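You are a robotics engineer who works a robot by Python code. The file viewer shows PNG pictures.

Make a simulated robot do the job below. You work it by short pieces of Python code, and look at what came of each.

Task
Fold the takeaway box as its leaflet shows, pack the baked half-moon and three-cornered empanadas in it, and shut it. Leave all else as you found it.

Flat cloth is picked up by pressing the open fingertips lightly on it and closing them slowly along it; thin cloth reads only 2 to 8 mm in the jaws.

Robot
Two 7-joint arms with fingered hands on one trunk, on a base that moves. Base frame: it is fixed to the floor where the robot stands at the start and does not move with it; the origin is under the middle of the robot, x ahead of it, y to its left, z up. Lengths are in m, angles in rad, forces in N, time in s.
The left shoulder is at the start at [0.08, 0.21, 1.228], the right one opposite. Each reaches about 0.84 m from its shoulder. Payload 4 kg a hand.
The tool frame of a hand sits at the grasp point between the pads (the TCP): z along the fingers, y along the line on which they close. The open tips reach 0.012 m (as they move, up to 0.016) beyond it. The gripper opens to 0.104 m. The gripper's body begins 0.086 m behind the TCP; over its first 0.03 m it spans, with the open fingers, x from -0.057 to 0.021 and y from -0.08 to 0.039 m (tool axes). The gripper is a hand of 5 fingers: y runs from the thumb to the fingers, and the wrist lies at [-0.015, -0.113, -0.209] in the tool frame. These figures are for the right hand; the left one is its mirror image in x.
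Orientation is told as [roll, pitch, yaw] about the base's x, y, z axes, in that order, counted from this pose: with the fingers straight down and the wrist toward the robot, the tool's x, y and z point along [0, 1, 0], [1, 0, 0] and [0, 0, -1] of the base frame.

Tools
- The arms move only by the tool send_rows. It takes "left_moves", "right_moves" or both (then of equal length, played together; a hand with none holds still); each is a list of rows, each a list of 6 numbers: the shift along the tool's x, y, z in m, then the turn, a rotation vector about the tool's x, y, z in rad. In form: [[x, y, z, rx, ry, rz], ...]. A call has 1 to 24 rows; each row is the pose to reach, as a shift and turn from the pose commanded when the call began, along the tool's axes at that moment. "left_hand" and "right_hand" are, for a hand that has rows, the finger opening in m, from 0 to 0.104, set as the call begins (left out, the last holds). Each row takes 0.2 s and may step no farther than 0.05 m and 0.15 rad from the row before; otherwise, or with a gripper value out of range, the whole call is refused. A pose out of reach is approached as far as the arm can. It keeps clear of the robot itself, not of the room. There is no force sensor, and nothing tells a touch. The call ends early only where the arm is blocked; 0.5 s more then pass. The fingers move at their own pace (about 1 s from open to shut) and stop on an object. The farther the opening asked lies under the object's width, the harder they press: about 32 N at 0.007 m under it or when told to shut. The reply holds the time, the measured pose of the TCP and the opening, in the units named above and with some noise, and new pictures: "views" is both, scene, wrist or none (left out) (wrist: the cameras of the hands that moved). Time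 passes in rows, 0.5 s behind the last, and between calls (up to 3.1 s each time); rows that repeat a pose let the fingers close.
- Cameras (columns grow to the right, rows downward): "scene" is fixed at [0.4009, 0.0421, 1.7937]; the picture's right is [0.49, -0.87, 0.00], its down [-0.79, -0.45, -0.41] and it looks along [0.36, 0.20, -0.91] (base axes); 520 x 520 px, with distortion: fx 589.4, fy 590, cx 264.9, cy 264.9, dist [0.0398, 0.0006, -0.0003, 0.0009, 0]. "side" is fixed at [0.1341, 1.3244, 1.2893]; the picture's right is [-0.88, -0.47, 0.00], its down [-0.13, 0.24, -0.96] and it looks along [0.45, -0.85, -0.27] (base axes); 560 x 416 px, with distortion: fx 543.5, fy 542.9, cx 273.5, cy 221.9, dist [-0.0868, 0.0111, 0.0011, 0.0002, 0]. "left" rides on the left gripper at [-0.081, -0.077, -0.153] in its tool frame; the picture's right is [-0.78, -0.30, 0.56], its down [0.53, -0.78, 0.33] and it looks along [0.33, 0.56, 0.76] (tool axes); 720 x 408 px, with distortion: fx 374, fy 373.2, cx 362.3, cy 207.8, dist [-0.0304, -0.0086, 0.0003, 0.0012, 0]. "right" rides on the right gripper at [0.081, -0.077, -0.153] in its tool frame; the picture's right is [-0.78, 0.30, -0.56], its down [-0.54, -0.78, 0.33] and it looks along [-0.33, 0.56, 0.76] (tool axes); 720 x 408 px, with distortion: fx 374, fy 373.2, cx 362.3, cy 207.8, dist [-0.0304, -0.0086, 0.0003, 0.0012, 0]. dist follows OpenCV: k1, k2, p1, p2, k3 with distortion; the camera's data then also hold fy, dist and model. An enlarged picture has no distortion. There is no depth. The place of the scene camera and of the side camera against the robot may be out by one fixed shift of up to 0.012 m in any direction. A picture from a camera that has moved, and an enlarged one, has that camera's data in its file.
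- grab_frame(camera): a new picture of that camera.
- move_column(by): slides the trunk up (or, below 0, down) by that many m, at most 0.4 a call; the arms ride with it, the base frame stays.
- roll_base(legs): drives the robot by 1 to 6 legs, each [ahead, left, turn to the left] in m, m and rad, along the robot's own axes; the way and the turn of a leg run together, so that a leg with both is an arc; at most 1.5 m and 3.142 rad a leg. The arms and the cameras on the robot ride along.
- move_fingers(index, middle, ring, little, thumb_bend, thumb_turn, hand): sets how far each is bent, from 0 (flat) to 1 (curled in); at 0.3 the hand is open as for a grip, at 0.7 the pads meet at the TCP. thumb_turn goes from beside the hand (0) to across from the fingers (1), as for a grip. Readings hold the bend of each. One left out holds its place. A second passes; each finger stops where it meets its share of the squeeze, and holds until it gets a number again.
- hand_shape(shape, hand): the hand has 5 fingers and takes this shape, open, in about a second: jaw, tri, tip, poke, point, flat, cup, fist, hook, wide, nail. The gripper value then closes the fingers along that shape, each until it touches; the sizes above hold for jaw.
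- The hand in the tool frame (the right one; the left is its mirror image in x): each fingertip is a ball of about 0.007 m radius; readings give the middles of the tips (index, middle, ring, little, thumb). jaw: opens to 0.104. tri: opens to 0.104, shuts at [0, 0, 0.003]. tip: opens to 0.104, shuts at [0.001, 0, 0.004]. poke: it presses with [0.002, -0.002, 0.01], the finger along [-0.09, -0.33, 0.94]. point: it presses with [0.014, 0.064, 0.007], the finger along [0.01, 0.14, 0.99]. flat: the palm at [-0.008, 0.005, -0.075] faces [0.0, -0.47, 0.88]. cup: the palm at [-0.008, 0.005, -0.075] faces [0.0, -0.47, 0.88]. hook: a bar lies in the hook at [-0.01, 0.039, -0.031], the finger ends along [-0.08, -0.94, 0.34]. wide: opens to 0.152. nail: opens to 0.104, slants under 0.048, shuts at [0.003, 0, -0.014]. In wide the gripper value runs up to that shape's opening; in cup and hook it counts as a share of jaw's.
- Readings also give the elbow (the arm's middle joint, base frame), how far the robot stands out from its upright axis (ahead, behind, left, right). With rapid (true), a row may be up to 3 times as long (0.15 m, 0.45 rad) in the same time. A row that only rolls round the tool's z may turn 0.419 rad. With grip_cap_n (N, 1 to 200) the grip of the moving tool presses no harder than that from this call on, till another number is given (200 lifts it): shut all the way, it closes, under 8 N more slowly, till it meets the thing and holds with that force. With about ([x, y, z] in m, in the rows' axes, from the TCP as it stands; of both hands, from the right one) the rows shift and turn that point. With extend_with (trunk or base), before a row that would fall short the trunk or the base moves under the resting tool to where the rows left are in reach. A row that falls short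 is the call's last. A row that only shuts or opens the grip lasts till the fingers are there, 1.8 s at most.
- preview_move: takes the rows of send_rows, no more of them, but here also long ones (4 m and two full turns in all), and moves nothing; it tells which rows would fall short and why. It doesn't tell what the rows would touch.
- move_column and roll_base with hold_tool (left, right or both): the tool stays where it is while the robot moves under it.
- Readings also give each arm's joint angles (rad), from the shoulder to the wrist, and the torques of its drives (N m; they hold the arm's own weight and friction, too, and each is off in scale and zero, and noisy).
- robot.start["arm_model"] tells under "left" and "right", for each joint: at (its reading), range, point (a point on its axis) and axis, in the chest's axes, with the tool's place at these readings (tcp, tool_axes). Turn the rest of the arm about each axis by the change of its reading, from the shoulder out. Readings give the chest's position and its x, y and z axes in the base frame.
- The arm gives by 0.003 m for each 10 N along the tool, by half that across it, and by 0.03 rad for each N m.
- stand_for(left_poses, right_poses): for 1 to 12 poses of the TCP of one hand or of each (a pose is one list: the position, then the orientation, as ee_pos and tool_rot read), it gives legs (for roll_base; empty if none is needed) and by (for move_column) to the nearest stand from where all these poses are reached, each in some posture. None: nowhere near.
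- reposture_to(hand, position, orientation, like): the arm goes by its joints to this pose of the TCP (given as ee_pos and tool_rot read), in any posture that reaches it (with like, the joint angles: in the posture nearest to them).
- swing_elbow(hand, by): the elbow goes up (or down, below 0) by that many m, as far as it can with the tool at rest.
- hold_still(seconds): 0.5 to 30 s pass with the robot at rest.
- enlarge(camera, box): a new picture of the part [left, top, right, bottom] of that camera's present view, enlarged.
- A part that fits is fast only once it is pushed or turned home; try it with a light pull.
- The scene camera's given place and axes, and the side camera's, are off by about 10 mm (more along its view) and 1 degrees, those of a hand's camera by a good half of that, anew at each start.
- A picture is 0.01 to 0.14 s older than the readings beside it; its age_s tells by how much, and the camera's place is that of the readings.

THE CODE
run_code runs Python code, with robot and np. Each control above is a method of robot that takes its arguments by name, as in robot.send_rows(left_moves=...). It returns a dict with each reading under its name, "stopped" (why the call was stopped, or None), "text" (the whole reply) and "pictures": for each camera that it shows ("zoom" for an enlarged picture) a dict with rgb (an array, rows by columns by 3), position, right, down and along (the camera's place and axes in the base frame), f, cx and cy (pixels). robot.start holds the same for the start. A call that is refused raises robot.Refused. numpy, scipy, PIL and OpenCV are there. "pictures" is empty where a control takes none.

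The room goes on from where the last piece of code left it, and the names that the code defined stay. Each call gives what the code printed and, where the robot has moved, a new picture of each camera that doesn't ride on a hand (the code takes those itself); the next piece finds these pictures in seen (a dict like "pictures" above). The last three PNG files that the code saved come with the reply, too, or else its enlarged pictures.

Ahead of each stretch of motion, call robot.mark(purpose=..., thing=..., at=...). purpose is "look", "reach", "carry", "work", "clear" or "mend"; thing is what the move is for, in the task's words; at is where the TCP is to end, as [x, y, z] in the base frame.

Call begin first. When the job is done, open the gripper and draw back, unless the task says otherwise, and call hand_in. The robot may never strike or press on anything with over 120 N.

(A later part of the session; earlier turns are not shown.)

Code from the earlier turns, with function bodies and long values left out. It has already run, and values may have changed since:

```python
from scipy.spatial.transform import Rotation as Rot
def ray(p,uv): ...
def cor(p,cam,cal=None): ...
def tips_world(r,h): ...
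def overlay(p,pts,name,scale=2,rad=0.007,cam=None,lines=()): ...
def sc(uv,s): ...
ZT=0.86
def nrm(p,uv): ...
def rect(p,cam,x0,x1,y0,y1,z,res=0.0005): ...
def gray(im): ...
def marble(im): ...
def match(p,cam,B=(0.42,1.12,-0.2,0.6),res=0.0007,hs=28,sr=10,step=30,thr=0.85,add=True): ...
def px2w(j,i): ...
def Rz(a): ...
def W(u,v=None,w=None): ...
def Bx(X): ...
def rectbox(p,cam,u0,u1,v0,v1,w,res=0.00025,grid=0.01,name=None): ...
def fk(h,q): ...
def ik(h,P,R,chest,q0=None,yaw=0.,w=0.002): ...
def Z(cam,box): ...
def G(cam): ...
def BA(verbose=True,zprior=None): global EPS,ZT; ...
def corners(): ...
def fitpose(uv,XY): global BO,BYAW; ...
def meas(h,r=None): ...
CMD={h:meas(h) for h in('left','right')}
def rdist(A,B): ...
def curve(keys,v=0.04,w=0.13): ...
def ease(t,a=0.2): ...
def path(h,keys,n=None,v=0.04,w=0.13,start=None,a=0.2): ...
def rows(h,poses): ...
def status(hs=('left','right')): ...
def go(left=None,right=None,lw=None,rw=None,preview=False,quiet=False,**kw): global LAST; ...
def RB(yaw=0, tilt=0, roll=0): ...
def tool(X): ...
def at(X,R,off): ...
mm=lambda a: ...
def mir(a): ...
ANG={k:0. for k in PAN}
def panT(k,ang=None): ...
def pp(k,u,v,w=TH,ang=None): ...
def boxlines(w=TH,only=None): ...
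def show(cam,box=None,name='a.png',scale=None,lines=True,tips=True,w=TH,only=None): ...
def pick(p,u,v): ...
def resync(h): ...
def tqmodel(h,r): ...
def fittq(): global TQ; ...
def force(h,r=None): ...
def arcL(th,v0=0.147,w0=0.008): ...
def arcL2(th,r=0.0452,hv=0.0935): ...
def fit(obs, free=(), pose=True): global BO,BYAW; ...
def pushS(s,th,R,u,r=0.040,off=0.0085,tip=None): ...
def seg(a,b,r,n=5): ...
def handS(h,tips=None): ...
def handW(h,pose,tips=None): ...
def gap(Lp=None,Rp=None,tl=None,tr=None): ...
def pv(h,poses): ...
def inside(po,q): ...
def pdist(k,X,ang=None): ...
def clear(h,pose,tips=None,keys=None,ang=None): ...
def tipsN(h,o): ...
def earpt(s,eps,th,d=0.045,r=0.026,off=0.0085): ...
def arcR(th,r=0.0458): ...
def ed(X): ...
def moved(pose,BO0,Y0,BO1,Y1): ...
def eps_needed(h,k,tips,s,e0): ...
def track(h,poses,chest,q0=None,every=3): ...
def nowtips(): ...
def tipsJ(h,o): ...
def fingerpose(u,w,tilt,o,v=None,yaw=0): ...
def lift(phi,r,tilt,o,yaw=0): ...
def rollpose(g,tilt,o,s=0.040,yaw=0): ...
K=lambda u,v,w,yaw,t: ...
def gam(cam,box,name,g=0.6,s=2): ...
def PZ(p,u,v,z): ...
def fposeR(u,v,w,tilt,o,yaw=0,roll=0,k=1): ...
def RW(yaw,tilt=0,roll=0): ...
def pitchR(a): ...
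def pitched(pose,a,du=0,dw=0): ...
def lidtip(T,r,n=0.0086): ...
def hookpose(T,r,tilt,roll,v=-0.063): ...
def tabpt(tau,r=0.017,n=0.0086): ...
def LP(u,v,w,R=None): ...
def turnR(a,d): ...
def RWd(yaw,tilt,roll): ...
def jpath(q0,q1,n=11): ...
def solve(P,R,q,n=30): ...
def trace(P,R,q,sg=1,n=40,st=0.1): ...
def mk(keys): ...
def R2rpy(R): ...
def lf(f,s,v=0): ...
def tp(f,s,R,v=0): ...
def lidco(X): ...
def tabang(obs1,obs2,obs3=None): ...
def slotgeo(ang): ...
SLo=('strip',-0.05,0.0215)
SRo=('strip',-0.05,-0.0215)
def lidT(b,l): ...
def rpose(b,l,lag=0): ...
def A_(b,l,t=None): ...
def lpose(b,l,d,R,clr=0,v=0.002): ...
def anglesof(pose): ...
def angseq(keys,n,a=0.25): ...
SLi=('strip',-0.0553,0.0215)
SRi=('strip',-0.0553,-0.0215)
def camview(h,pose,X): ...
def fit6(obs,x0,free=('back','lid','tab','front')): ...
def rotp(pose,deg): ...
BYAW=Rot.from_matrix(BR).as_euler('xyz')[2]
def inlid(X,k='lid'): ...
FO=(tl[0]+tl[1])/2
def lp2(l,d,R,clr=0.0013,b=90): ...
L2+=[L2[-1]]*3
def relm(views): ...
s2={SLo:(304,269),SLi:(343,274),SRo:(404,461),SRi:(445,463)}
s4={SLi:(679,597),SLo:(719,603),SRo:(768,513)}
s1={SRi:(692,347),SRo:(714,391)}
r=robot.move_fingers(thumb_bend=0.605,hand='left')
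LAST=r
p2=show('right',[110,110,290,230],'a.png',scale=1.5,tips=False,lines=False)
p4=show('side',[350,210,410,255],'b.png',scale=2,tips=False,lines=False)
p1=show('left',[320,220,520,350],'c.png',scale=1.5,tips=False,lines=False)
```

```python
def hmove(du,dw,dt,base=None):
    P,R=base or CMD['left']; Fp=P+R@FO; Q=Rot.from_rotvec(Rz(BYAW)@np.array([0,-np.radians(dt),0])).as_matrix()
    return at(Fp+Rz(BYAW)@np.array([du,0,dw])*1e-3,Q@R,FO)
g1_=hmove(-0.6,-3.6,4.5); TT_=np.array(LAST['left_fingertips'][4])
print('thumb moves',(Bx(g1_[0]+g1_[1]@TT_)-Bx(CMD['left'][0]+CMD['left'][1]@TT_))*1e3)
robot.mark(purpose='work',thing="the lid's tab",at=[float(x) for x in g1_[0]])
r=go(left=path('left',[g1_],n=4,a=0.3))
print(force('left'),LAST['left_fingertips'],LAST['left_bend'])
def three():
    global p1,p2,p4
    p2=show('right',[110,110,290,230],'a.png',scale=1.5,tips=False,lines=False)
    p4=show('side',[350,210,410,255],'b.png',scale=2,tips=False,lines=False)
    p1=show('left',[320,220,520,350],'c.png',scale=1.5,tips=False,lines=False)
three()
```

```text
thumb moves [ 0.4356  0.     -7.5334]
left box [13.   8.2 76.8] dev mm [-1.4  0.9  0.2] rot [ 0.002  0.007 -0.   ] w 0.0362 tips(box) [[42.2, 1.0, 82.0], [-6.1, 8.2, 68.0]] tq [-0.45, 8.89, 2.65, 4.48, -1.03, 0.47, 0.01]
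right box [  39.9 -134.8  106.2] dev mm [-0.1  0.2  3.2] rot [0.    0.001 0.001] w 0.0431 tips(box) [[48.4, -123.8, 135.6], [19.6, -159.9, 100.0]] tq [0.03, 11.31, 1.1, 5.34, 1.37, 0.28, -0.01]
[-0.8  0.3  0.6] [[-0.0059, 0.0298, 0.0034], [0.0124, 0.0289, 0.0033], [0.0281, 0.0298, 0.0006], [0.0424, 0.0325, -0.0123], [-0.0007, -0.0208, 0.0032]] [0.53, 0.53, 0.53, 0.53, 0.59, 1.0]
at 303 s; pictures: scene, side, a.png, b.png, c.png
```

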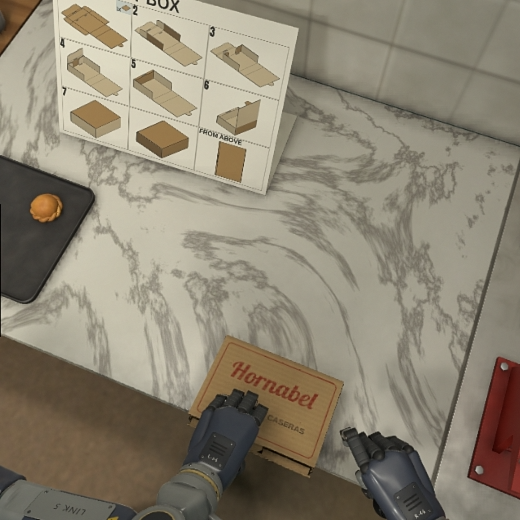

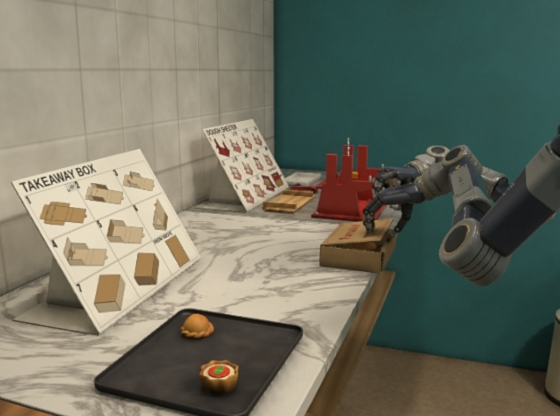

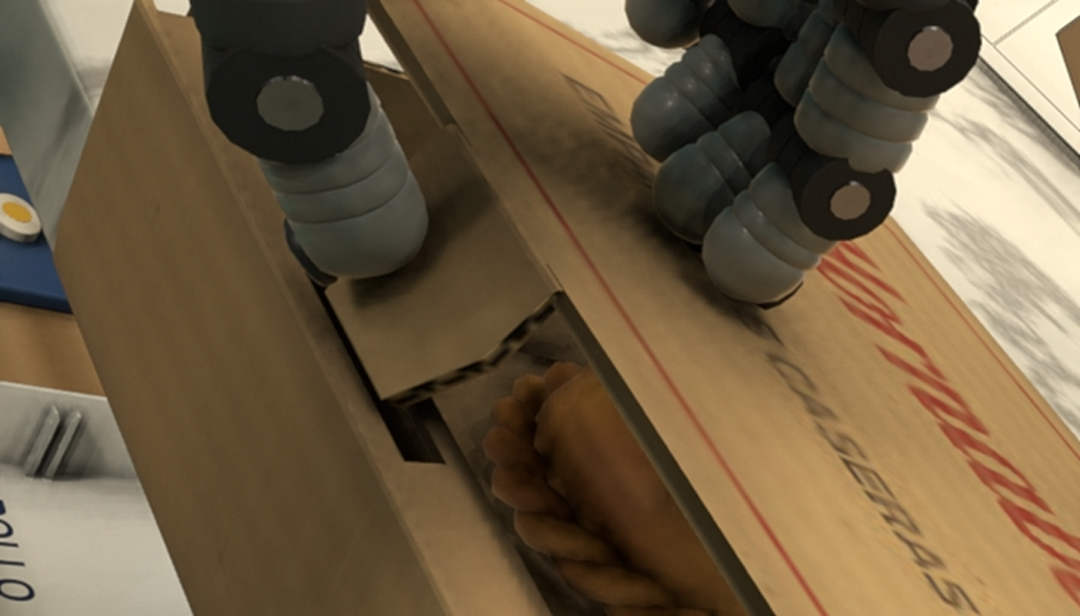

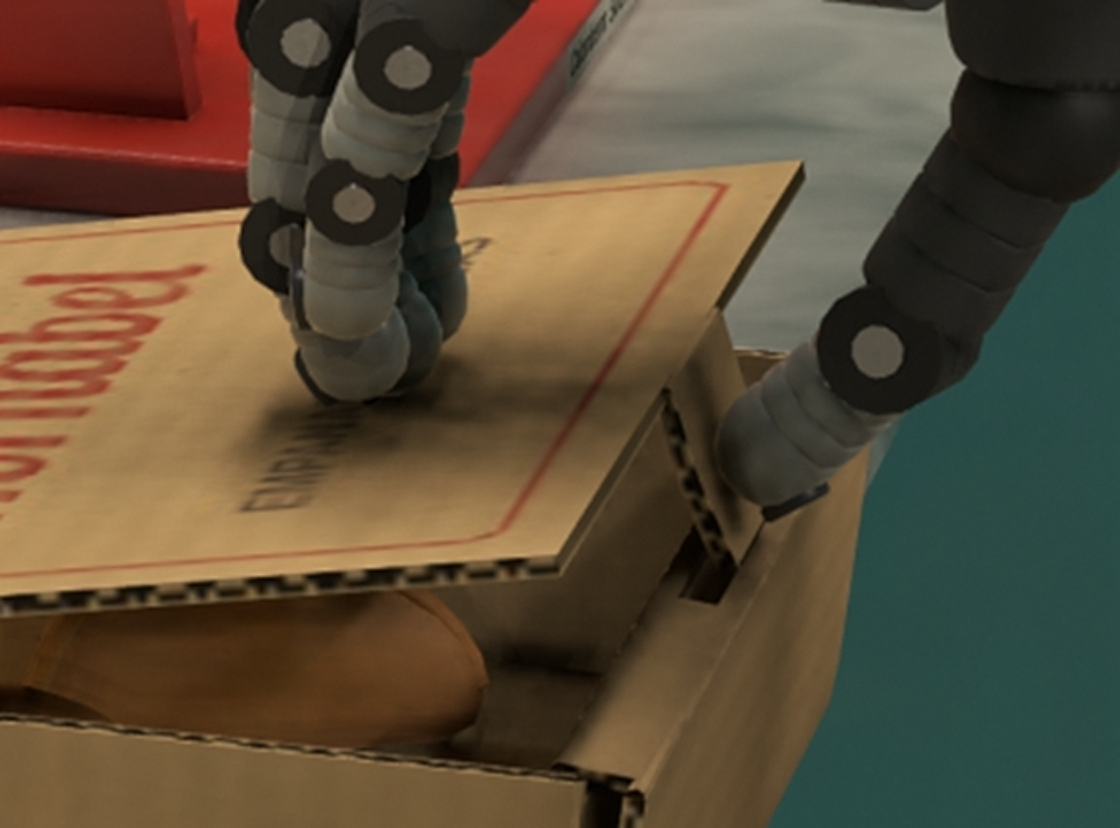

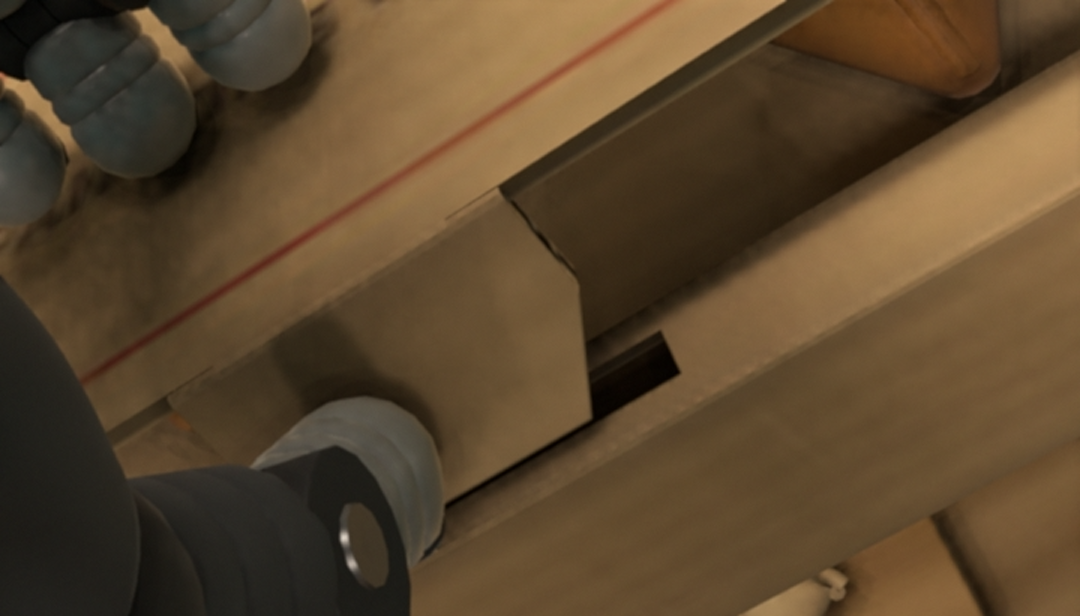

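```python
s2={SLo:(304,269),SRo:(404,461),SRi:(445,463)}; s4={SLi:(679,597),SLo:(719,603)}; s1={SRi:(661,331),SRo:(681,374)}
print('tip R outer',relm([(p2,s2,(381,399)),(p1,s1,(592,420))]))
print('tip L outer',relm([(p2,s2,(324,290)),(p4,s4,(738,566))]))
print('root R',relm([(p2,s2,(553,291)),(p4,s4,(718,308)),(p1,s1,(499,191))]))
print('thumb',relm([(p2,s2,(358,208)),(p4,s4,(771,452)),(p1,s1,(358,483))]))
```

```text
tip R outer (array([ -3.3, -12.1,  53.9]), [0.1, 0.1])
tip L outer (array([-3.2, 12.5, 53.9]), [0.1, 0.1])
root R (array([  5.7, -19.9,  79. ]), [0.5, 0.3, 0.2])
thumb (array([-6.2,  7.8, 68.6]), [0.7, 0.4, 0.6])
at 303 s; pictures: none, as the robot has not moved
```

```python
r=robot.move_fingers(thumb_bend=0.618,hand='left'); LAST=r
status(('left',)); print(force('left'),LAST['left_fingertips'],LAST['left_bend'])
three()
```

```text
left box [12.8  8.1 76.7] dev mm [-1.6  0.8  0.1] rot [ 0.001  0.009 -0.001] w 0.0352 tips(box) [[42.0, 0.9, 81.9], [-5.9, 7.8, 68.3]] tq [-0.33, 9.4, 2.84, 4.69, -1.18, 0.5, -0.01]
[-0.9  0.1 -0.3] [[-0.0059, 0.0298, 0.0034], [0.0124, 0.0289, 0.0033], [0.0281, 0.0298, 0.0006], [0.0424, 0.0325, -0.0123], [-0.001, -0.0202, 0.003]] [0.53, 0.53, 0.53, 0.53, 0.6, 1.0]
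at 304 s; pictures: scene, side, a.png, b.png, c.png
```

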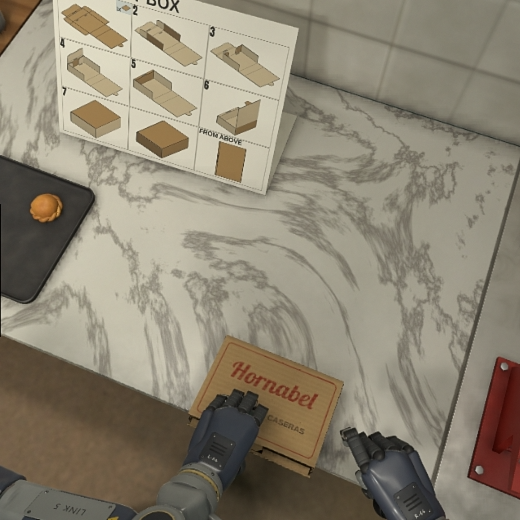

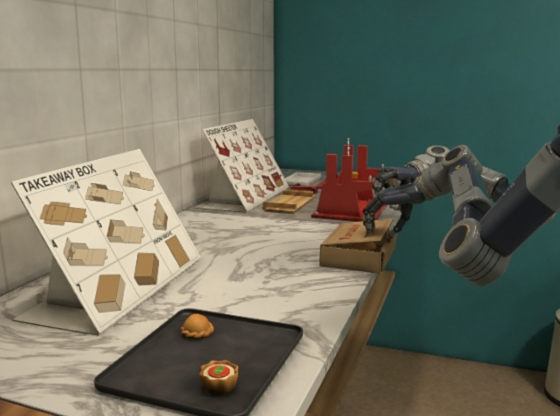

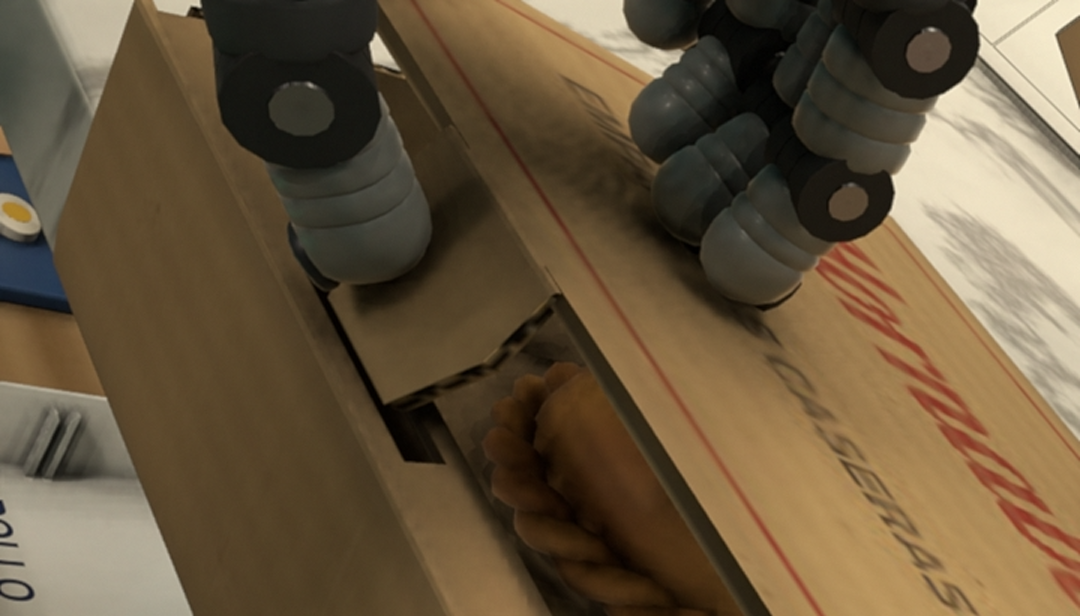

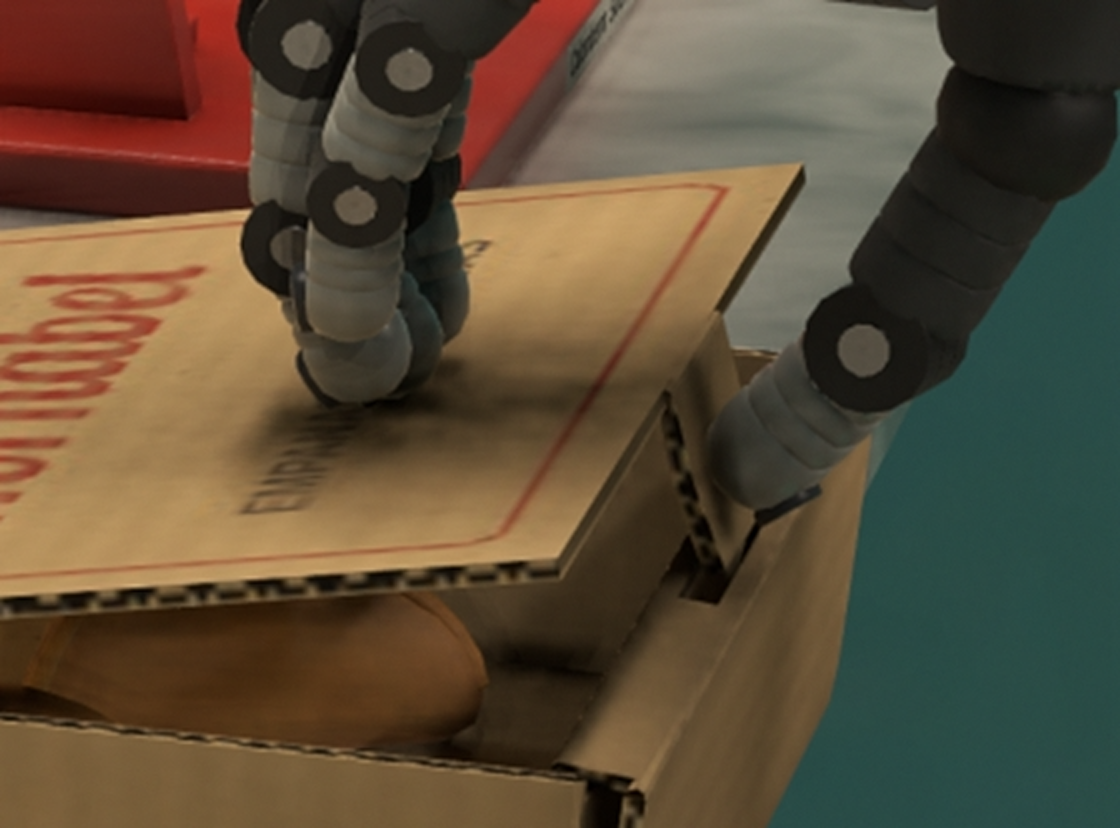

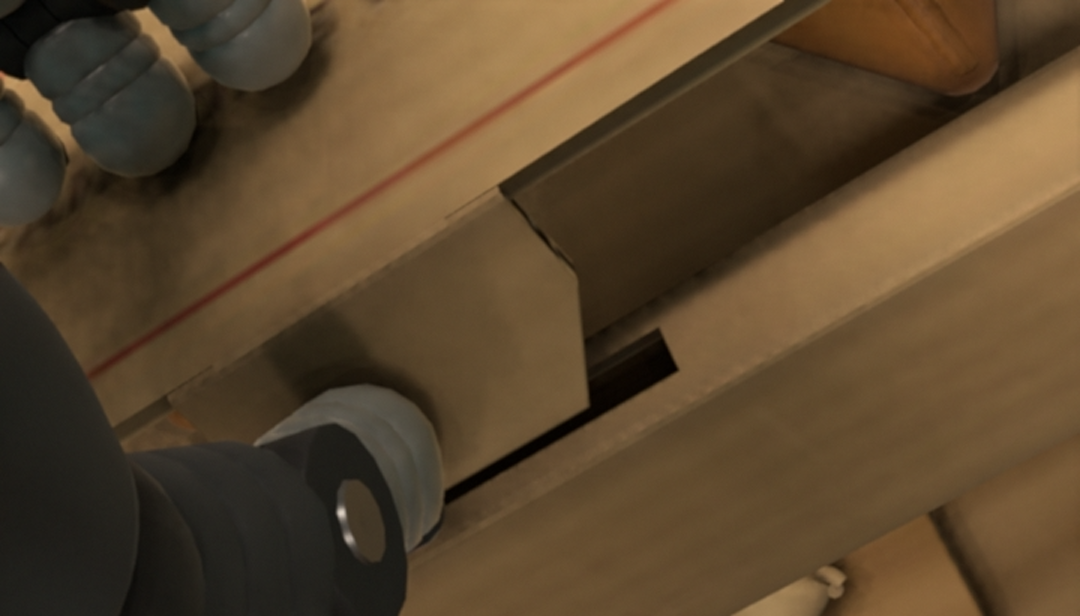

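```python
s1={SRi:(659,328),SRo:(679,371)}
print('tip R outer',relm([(p2,s2,(385,404)),(p1,s1,(589,405))]))
print('tip L outer',relm([(p2,s2,(329,294)),(p4,s4,(729,570))]))
print('root R',relm([(p2,s2,(552,293)),(p4,s4,(719,310)),(p1,s1,(499,190))]))
print('thumb',relm([(p2,s2,(361,214)),(p4,s4,(761,455)),(p1,s1,(358,470))]))
```

```text
tip R outer (array([ -2.3, -12.3,  53.5]), [0.3, 0.3])
tip L outer (array([-2.2, 12.8, 53.3]), [0.2, 0.2])
root R (array([  5.6, -19.9,  78.7]), [0.5, 0.3, 0.2])
thumb (array([-5.1,  7.7, 68. ]), [0.9, 0.5, 0.7])
at 304 s; pictures: none, as the robot has not moved
```

```python
ks=[hmove(0.9,-0.5,0.6),hmove(0.7,-1.7,1.6),hmove(0.2,-3.2,2.3),hmove(-0.1,-4.3,2.6)]
robot.mark(purpose='work',thing="the lid's tab",at=[float(x) for x in ks[-1][0]])
r=go(left=ks)
print(force('left'),LAST['left_fingertips'],LAST['left_bend'])
three()
```

```text
left box [12.4  7.9 74.8] dev mm [-2.1  0.5  3.9] rot [ 0.004 -0.001 -0.003] w 0.0371 tips(box) [[41.3, 0.6, 81.6], [-7.3, 8.8, 64.1]] tq [0.32, 6.48, 2.17, 2.89, -0.16, -0.28, -0.02]
right box [  39.6 -135.2  106.3] dev mm [-0.4 -0.2  3.3] rot [0.    0.001 0.001] w 0.0431 tips(box) [[48.0, -124.2, 135.7], [19.3, -160.2, 100.1]] tq [0.09, 11.59, 0.96, 5.38, 1.34, 0.31, -0.03]
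[-0.4 -1.3  5.6] [[-0.0059, 0.0298, 0.0034], [0.011, 0.03, 0.0029], [0.0281, 0.0298, 0.0006], [0.0424, 0.0325, -0.0123], [0.0002, -0.0222, 0.0036]] [0.53, 0.53, 0.53, 0.53, 0.62, 1.0]
at 306 s; pictures: scene, side, a.png, b.png, c.png
```

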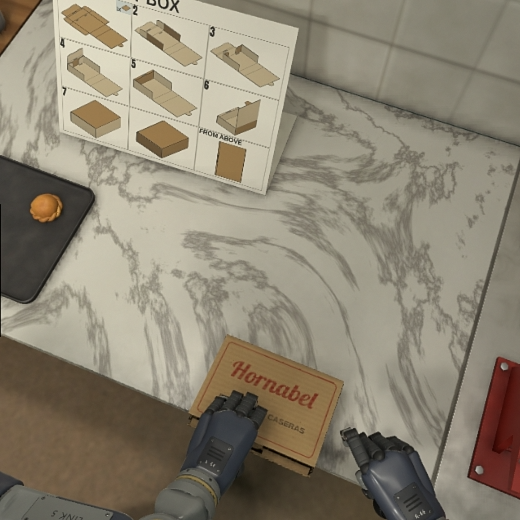

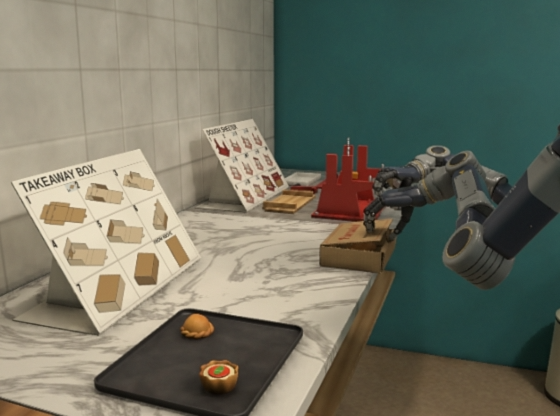

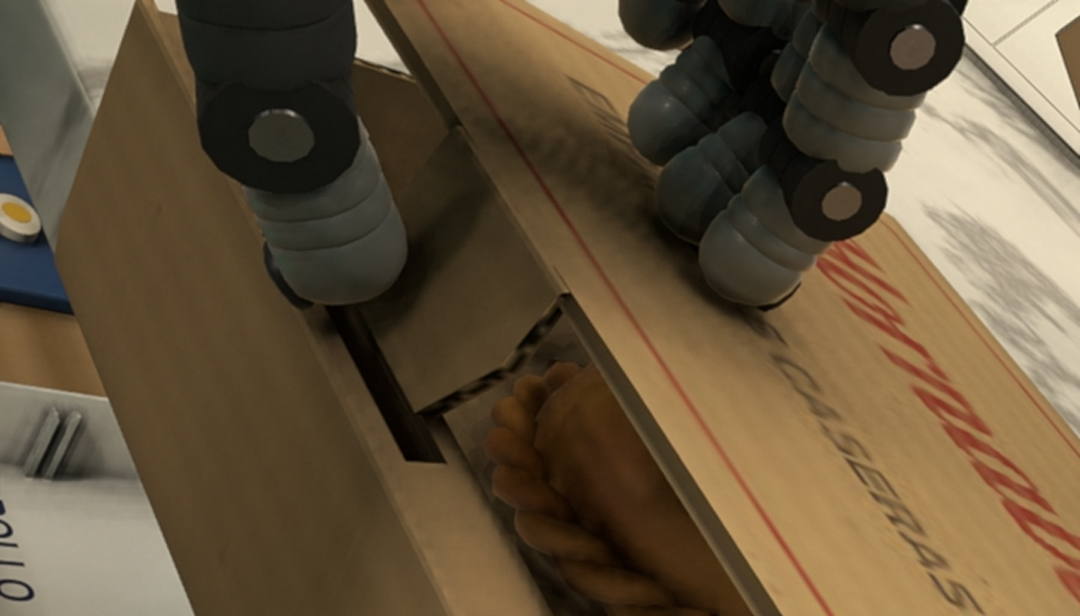

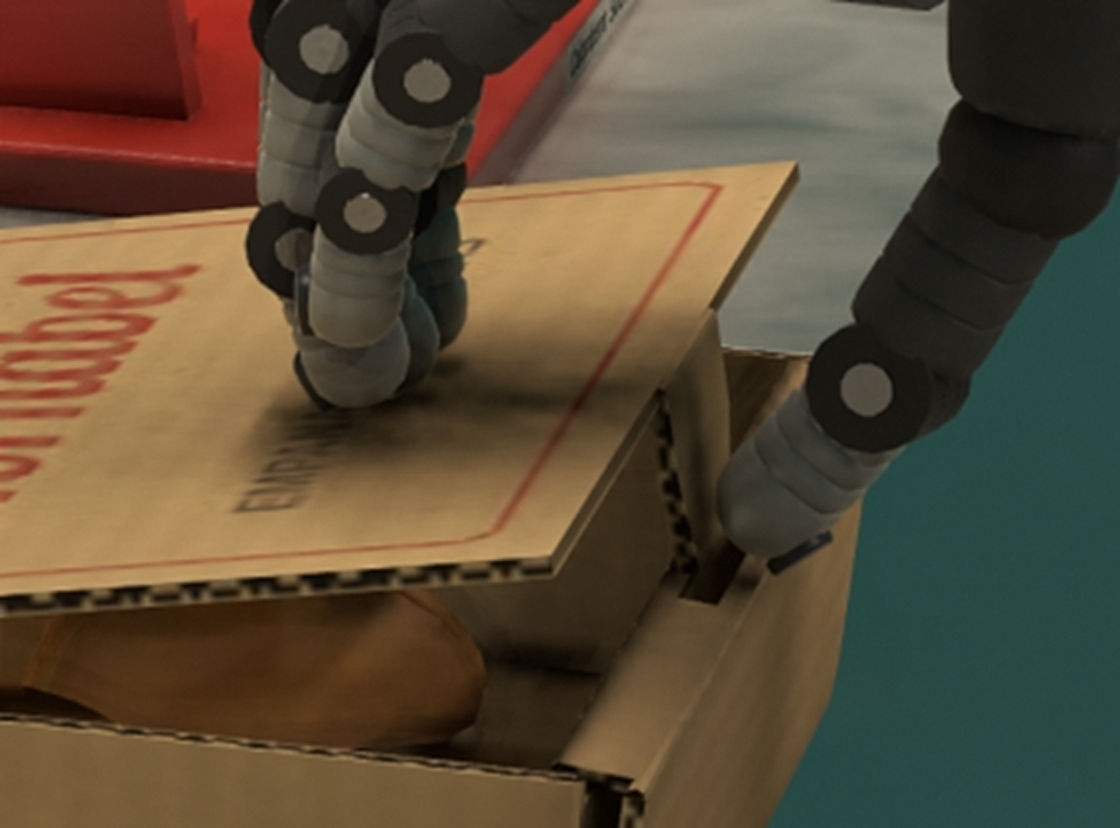

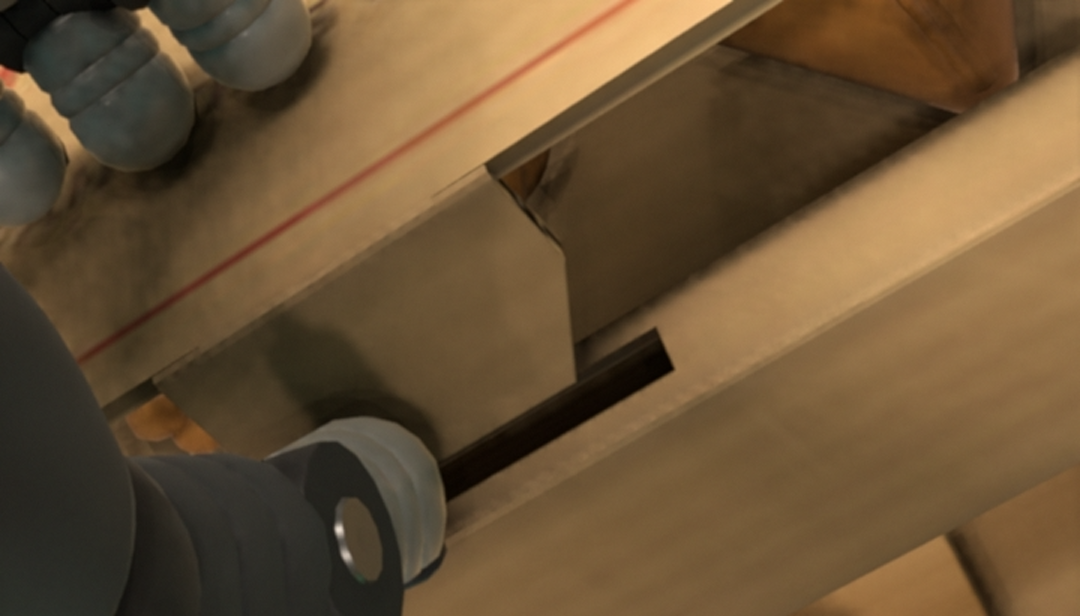

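```python
s2={SRo:(404,461),SRi:(445,463)}; s1={SRi:(655,327),SRo:(675,369)}
print('tip R outer',relm([(p2,s2,(415,411)),(p1,s1,(577,380))]))
print('tip L outer',relm([(p2,s2,(356,304)),(p4,s4,(697,569))]))
print('root R',relm([(p2,s2,(561,293)),(p4,s4,(714,310)),(p1,s1,(485,168))]))
print('thumb',relm([(p2,s2,(336,233)),(p4,s4,(771,503)),(p1,s1,(361,501))]))
print(nowtips()['left'].round(4))
```

```text
tip R outer (array([  1.2, -12.4,  53.1]), [0.1, 0.1])
tip L outer (array([ 1.7, 12.7, 52.8]), [0.4, 0.4])
root R (array([  6.5, -19.9,  78.8]), [0.2, 0.1, 0.2])
thumb (array([-6.3,  9.6, 62.9]), [1.1, 0.8, 0.9])
[[-0.0049  0.0291  0.0024]
 [ 0.0121  0.0297  0.0021]
 [ 0.0293  0.029  -0.0007]
 [ 0.0431  0.0313 -0.0131]
 [ 0.0017 -0.0227  0.0034]]
at 306 s; pictures: scene, side
```

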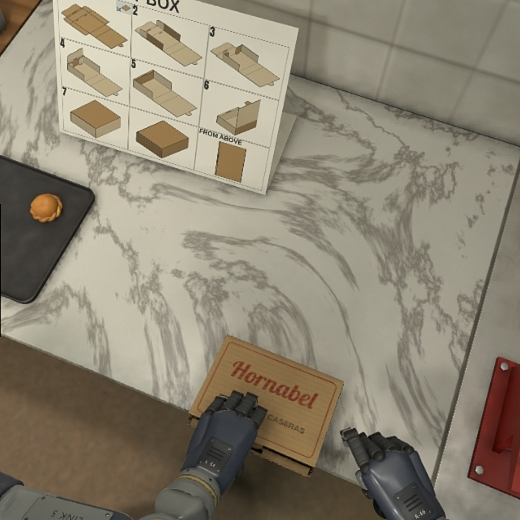

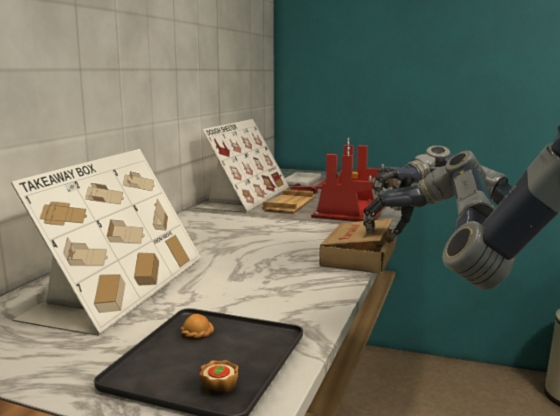

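```python
ks=[hmove(0.1,2.5,0),hmove(0.3,4.3,0),hmove(0.3,4.9,0)]
robot.mark(purpose='mend',thing="the lid's tab",at=[float(x) for x in ks[-1][0]])
r=go(left=ks)
print(force('left'),LAST['left_fingertips'],LAST['left_bend'])
three()
```

```text
left box [13.4  9.4 76.1] dev mm [-1.6  2.1  0.3] rot [ 0.002  0.007 -0.002] w 0.0353 tips(box) [[42.4, 2.2, 82.6], [-4.2, 9.0, 67.3]] tq [-0.33, 9.53, 3.2, 4.41, -1.2, 0.37, -0.04]
right box [  39.8 -135.   106.4] dev mm [-0.2 -0.   3.4] rot [0.    0.001 0.001] w 0.0431 tips(box) [[48.3, -124.0, 135.8], [19.5, -160.1, 100.2]] tq [0.05, 10.93, 1.07, 5.41, 1.37, 0.31, -0.03]
[-1.4 -0.2 -0.1] [[-0.0059, 0.0298, 0.0034], [0.0108, 0.0289, 0.0043], [0.0281, 0.0298, 0.0006], [0.0424, 0.0325, -0.0123], [-0.0011, -0.0195, 0.0028]] [0.53, 0.53, 0.53, 0.53, 0.61, 1.0]
at 307 s; pictures: scene, side, a.png, b.png, c.png
```

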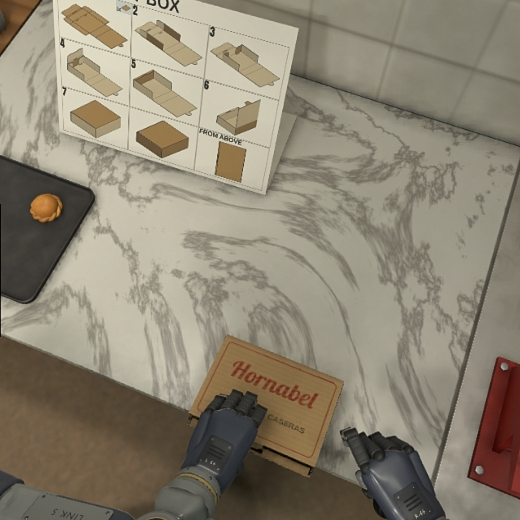

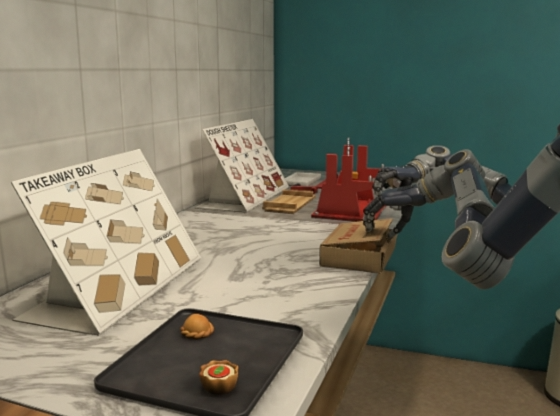

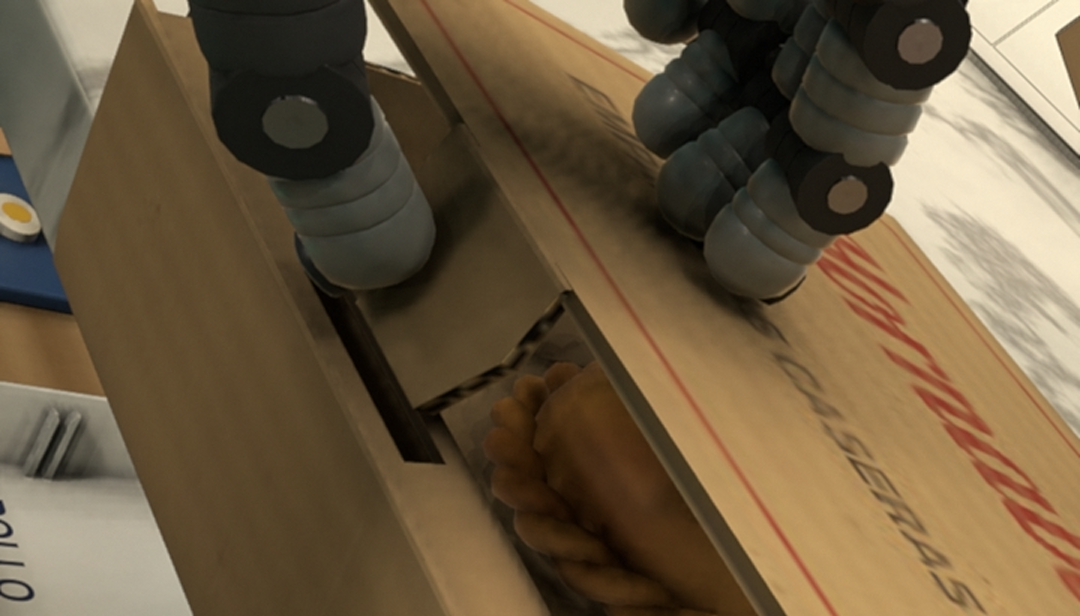

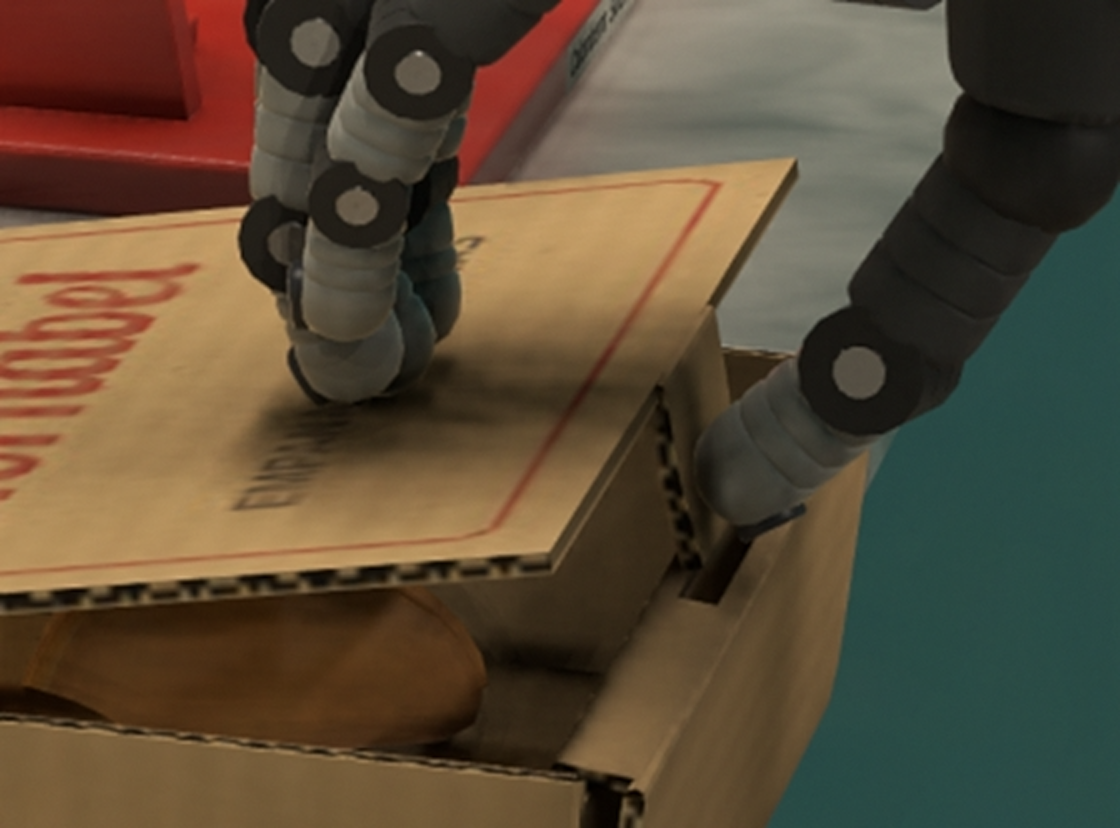

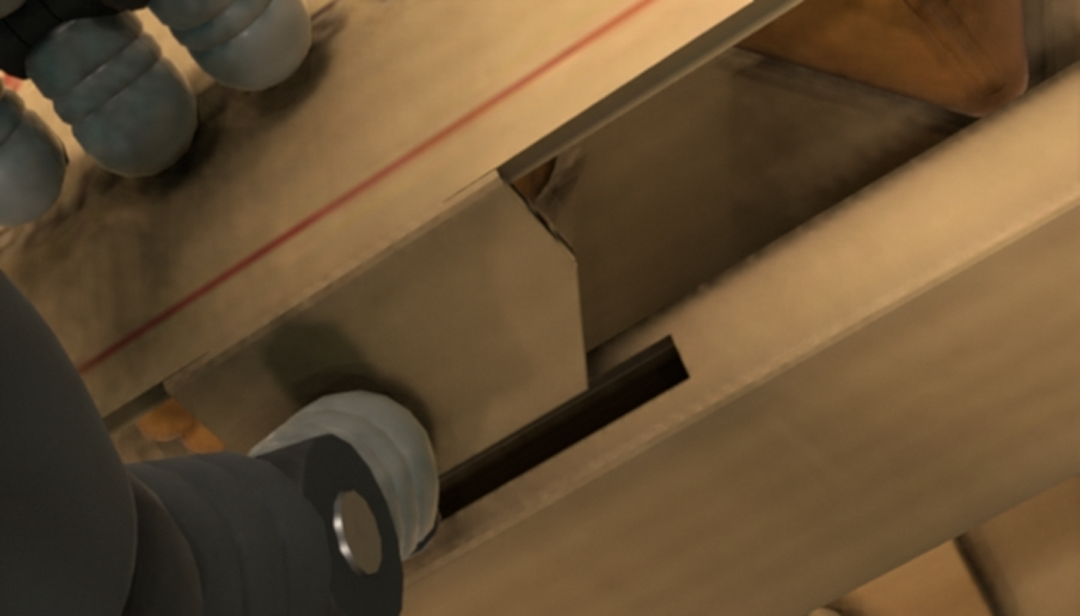

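```python
r=robot.move_fingers(thumb_bend=0.606,hand='left'); LAST=r
status(('left',)); print(force('left'),LAST['left_fingertips'],LAST['left_bend'])
three()
```

```text
left box [13.5  9.3 76.2] dev mm [-1.5  2.   0.4] rot [ 0.002  0.007 -0.002] w 0.0362 tips(box) [[42.5, 2.1, 82.7], [-5.9, 10.0, 66.5]] tq [-0.19, 9.14, 2.84, 4.75, -1.31, 0.45, -0.01]
[-1.  -0.2 -0.5] [[-0.0059, 0.0298, 0.0034], [0.0108, 0.0289, 0.0043], [0.0281, 0.0298, 0.0006], [0.0424, 0.0325, -0.0123], [-0.0001, -0.0215, 0.003]] [0.53, 0.53, 0.53, 0.53, 0.6, 1.0]
at 308 s; pictures: scene, side, a.png, b.png, c.png
```

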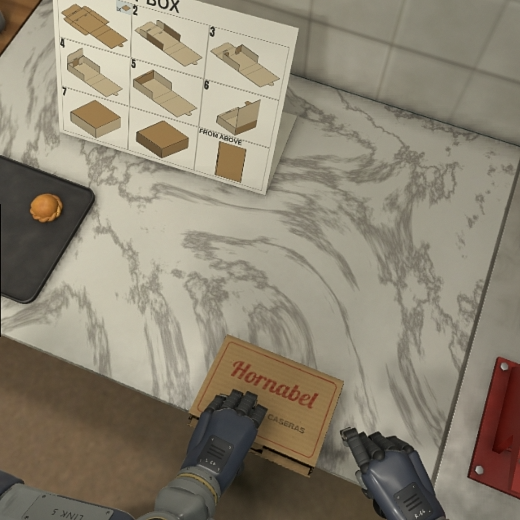

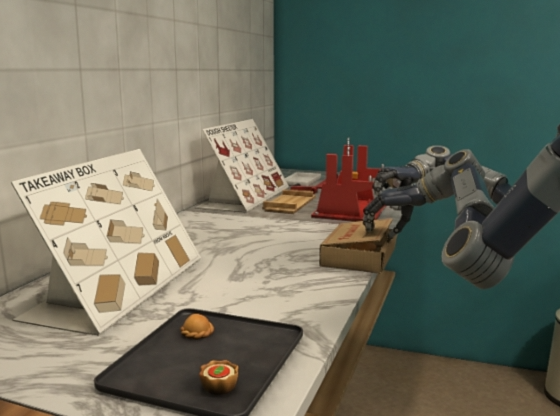

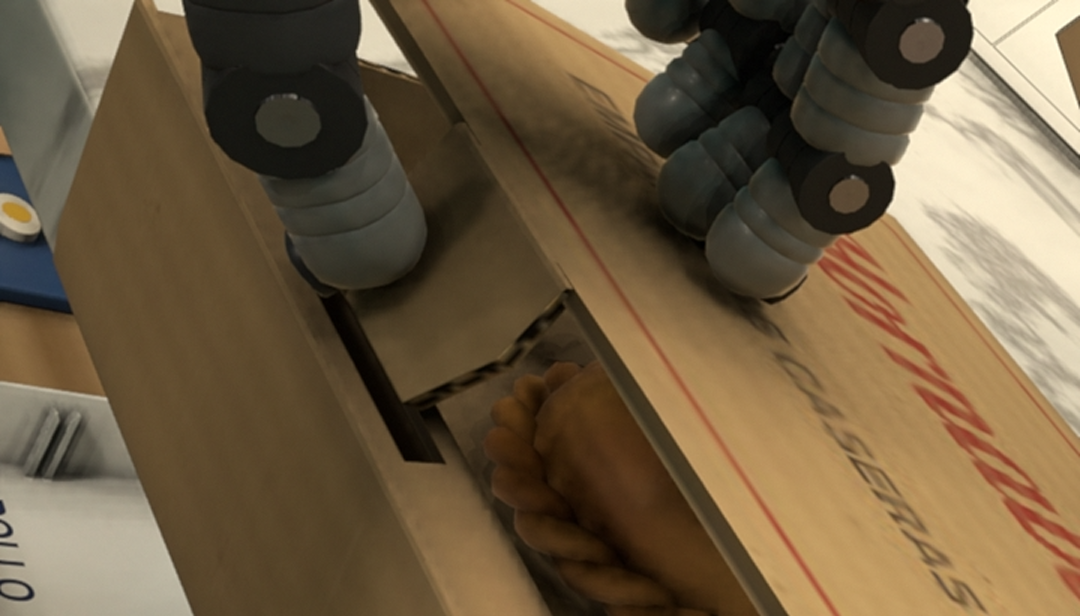

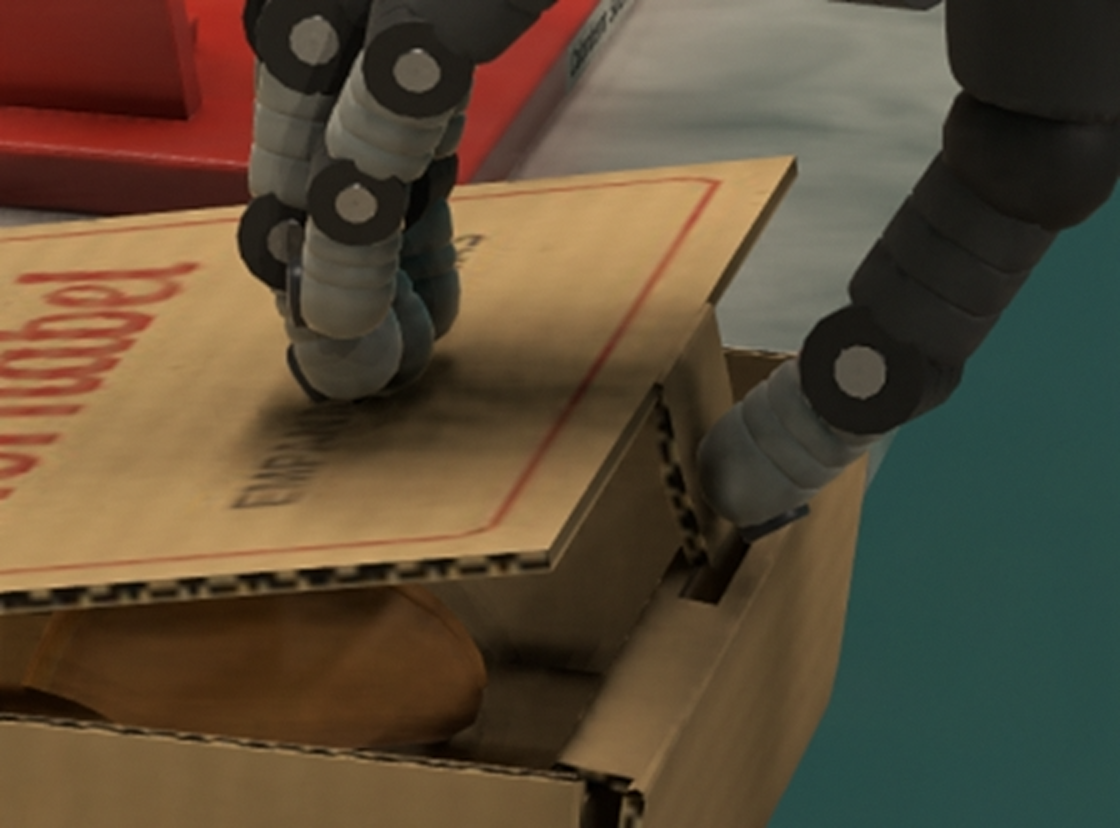

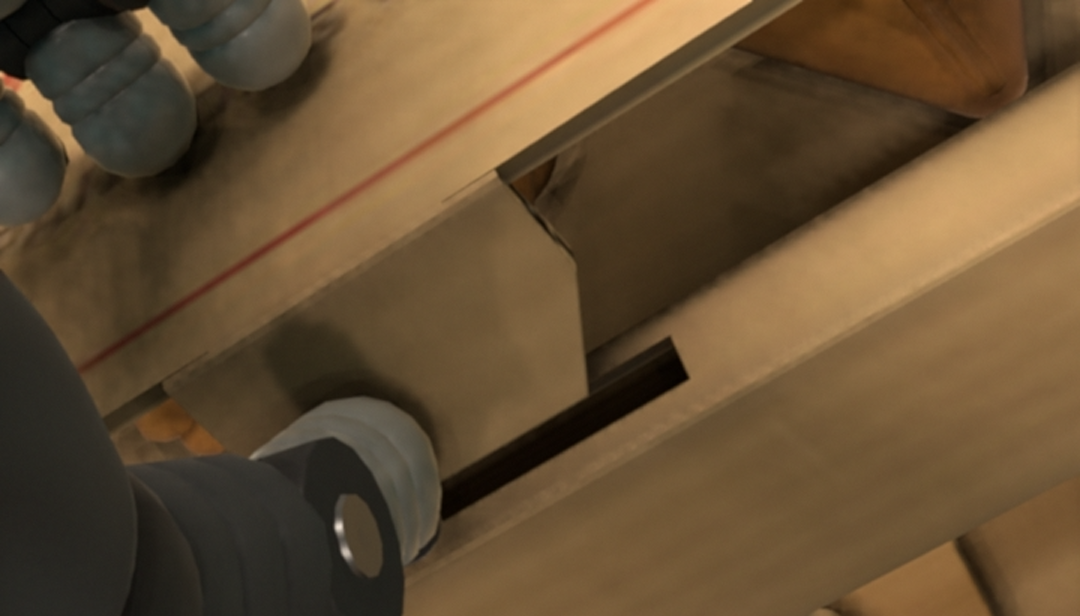

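```python
s2={SRo:(404,461),SRi:(445,463)}; s1={SRi:(670,337),SRo:(690,378)}
print([ (k,p.get('age_s')) for k,p in (('r',p2),('s',p4),('l',p1))], list(p2.keys()))
print('tip R outer',relm([(p2,s2,(404,403)),(p1,s1,(589,396))]))
print('tip L outer',relm([(p2,s2,(347,294)),(p4,s4,(708,563))]))
print('root R',relm([(p2,s2,(564,289)),(p4,s4,(712,303)),(p1,s1,(496,172))]))
# from the right camera alone, at the measured height
for uv in [(404,403),(415,411),(385,404)]: print((Bx(PZ(p2,*uv,ZT+0.0538))-Bx(PZ(p2,404,461,ZT+0.0515)))[0]*1e3-2.4)
```

```text
[('r', 0.046), ('s', 0.078), ('l', 0.037)] ['position', 'right', 'down', 'along', 'f', 'cx', 'cy', 'age_s', 'rgb', 'cam', 'sc']
tip R outer (array([ -0.2, -12.1,  54. ]), [0.2, 0.2])
tip L outer (array([ 0.3, 13.1, 53.9]), [0.4, 0.4])
root R (array([  6.7, -20. ,  79.7]), [0.5, 0.1, 0.4])
-0.3184726918628744
0.601058749617279
-3.0799701766760057
at 308 s; pictures: none, as the robot has not moved
```

```python
ks=[hmove(-0.9,-0.2,0),hmove(-1.0,-0.7,0),hmove(-1.1,-1.7,0),hmove(-1.3,-3.2,0),hmove(-1.5,-4.8,0)]
robot.mark(purpose='work',thing="the lid's tab",at=[float(x) for x in ks[-1][0]])
r=go(left=ks)
print(force('left'),LAST['left_fingertips'],LAST['left_bend'])
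three()
```

```text
left box [11.   7.9 71.2] dev mm [-2.3  0.5  0.2] rot [ 0.002  0.003 -0.002] w 0.0362 tips(box) [[40.0, 0.7, 77.8], [-8.3, 8.6, 61.4]] tq [-0.35, 8.6, 2.54, 4.78, -1.15, 0.48, 0.02]
right box [  39.8 -134.9  106.3] dev mm [-0.2  0.1  3.3] rot [0.    0.001 0.001] w 0.0431 tips(box) [[48.3, -123.9, 135.7], [19.5, -160.0, 100.1]] tq [0.14, 11.29, 1.11, 5.33, 1.35, 0.28, -0.03]
[-0.6  0.2  0.1] [[-0.0059, 0.0298, 0.0034], [0.0119, 0.0284, 0.0035], [0.0281, 0.0298, 0.0006], [0.0424, 0.0325, -0.0123], [-0.0001, -0.0215, 0.003]] [0.53, 0.53, 0.53, 0.53, 0.59, 1.0]
at 309 s; pictures: scene, side, a.png, b.png, c.png
```

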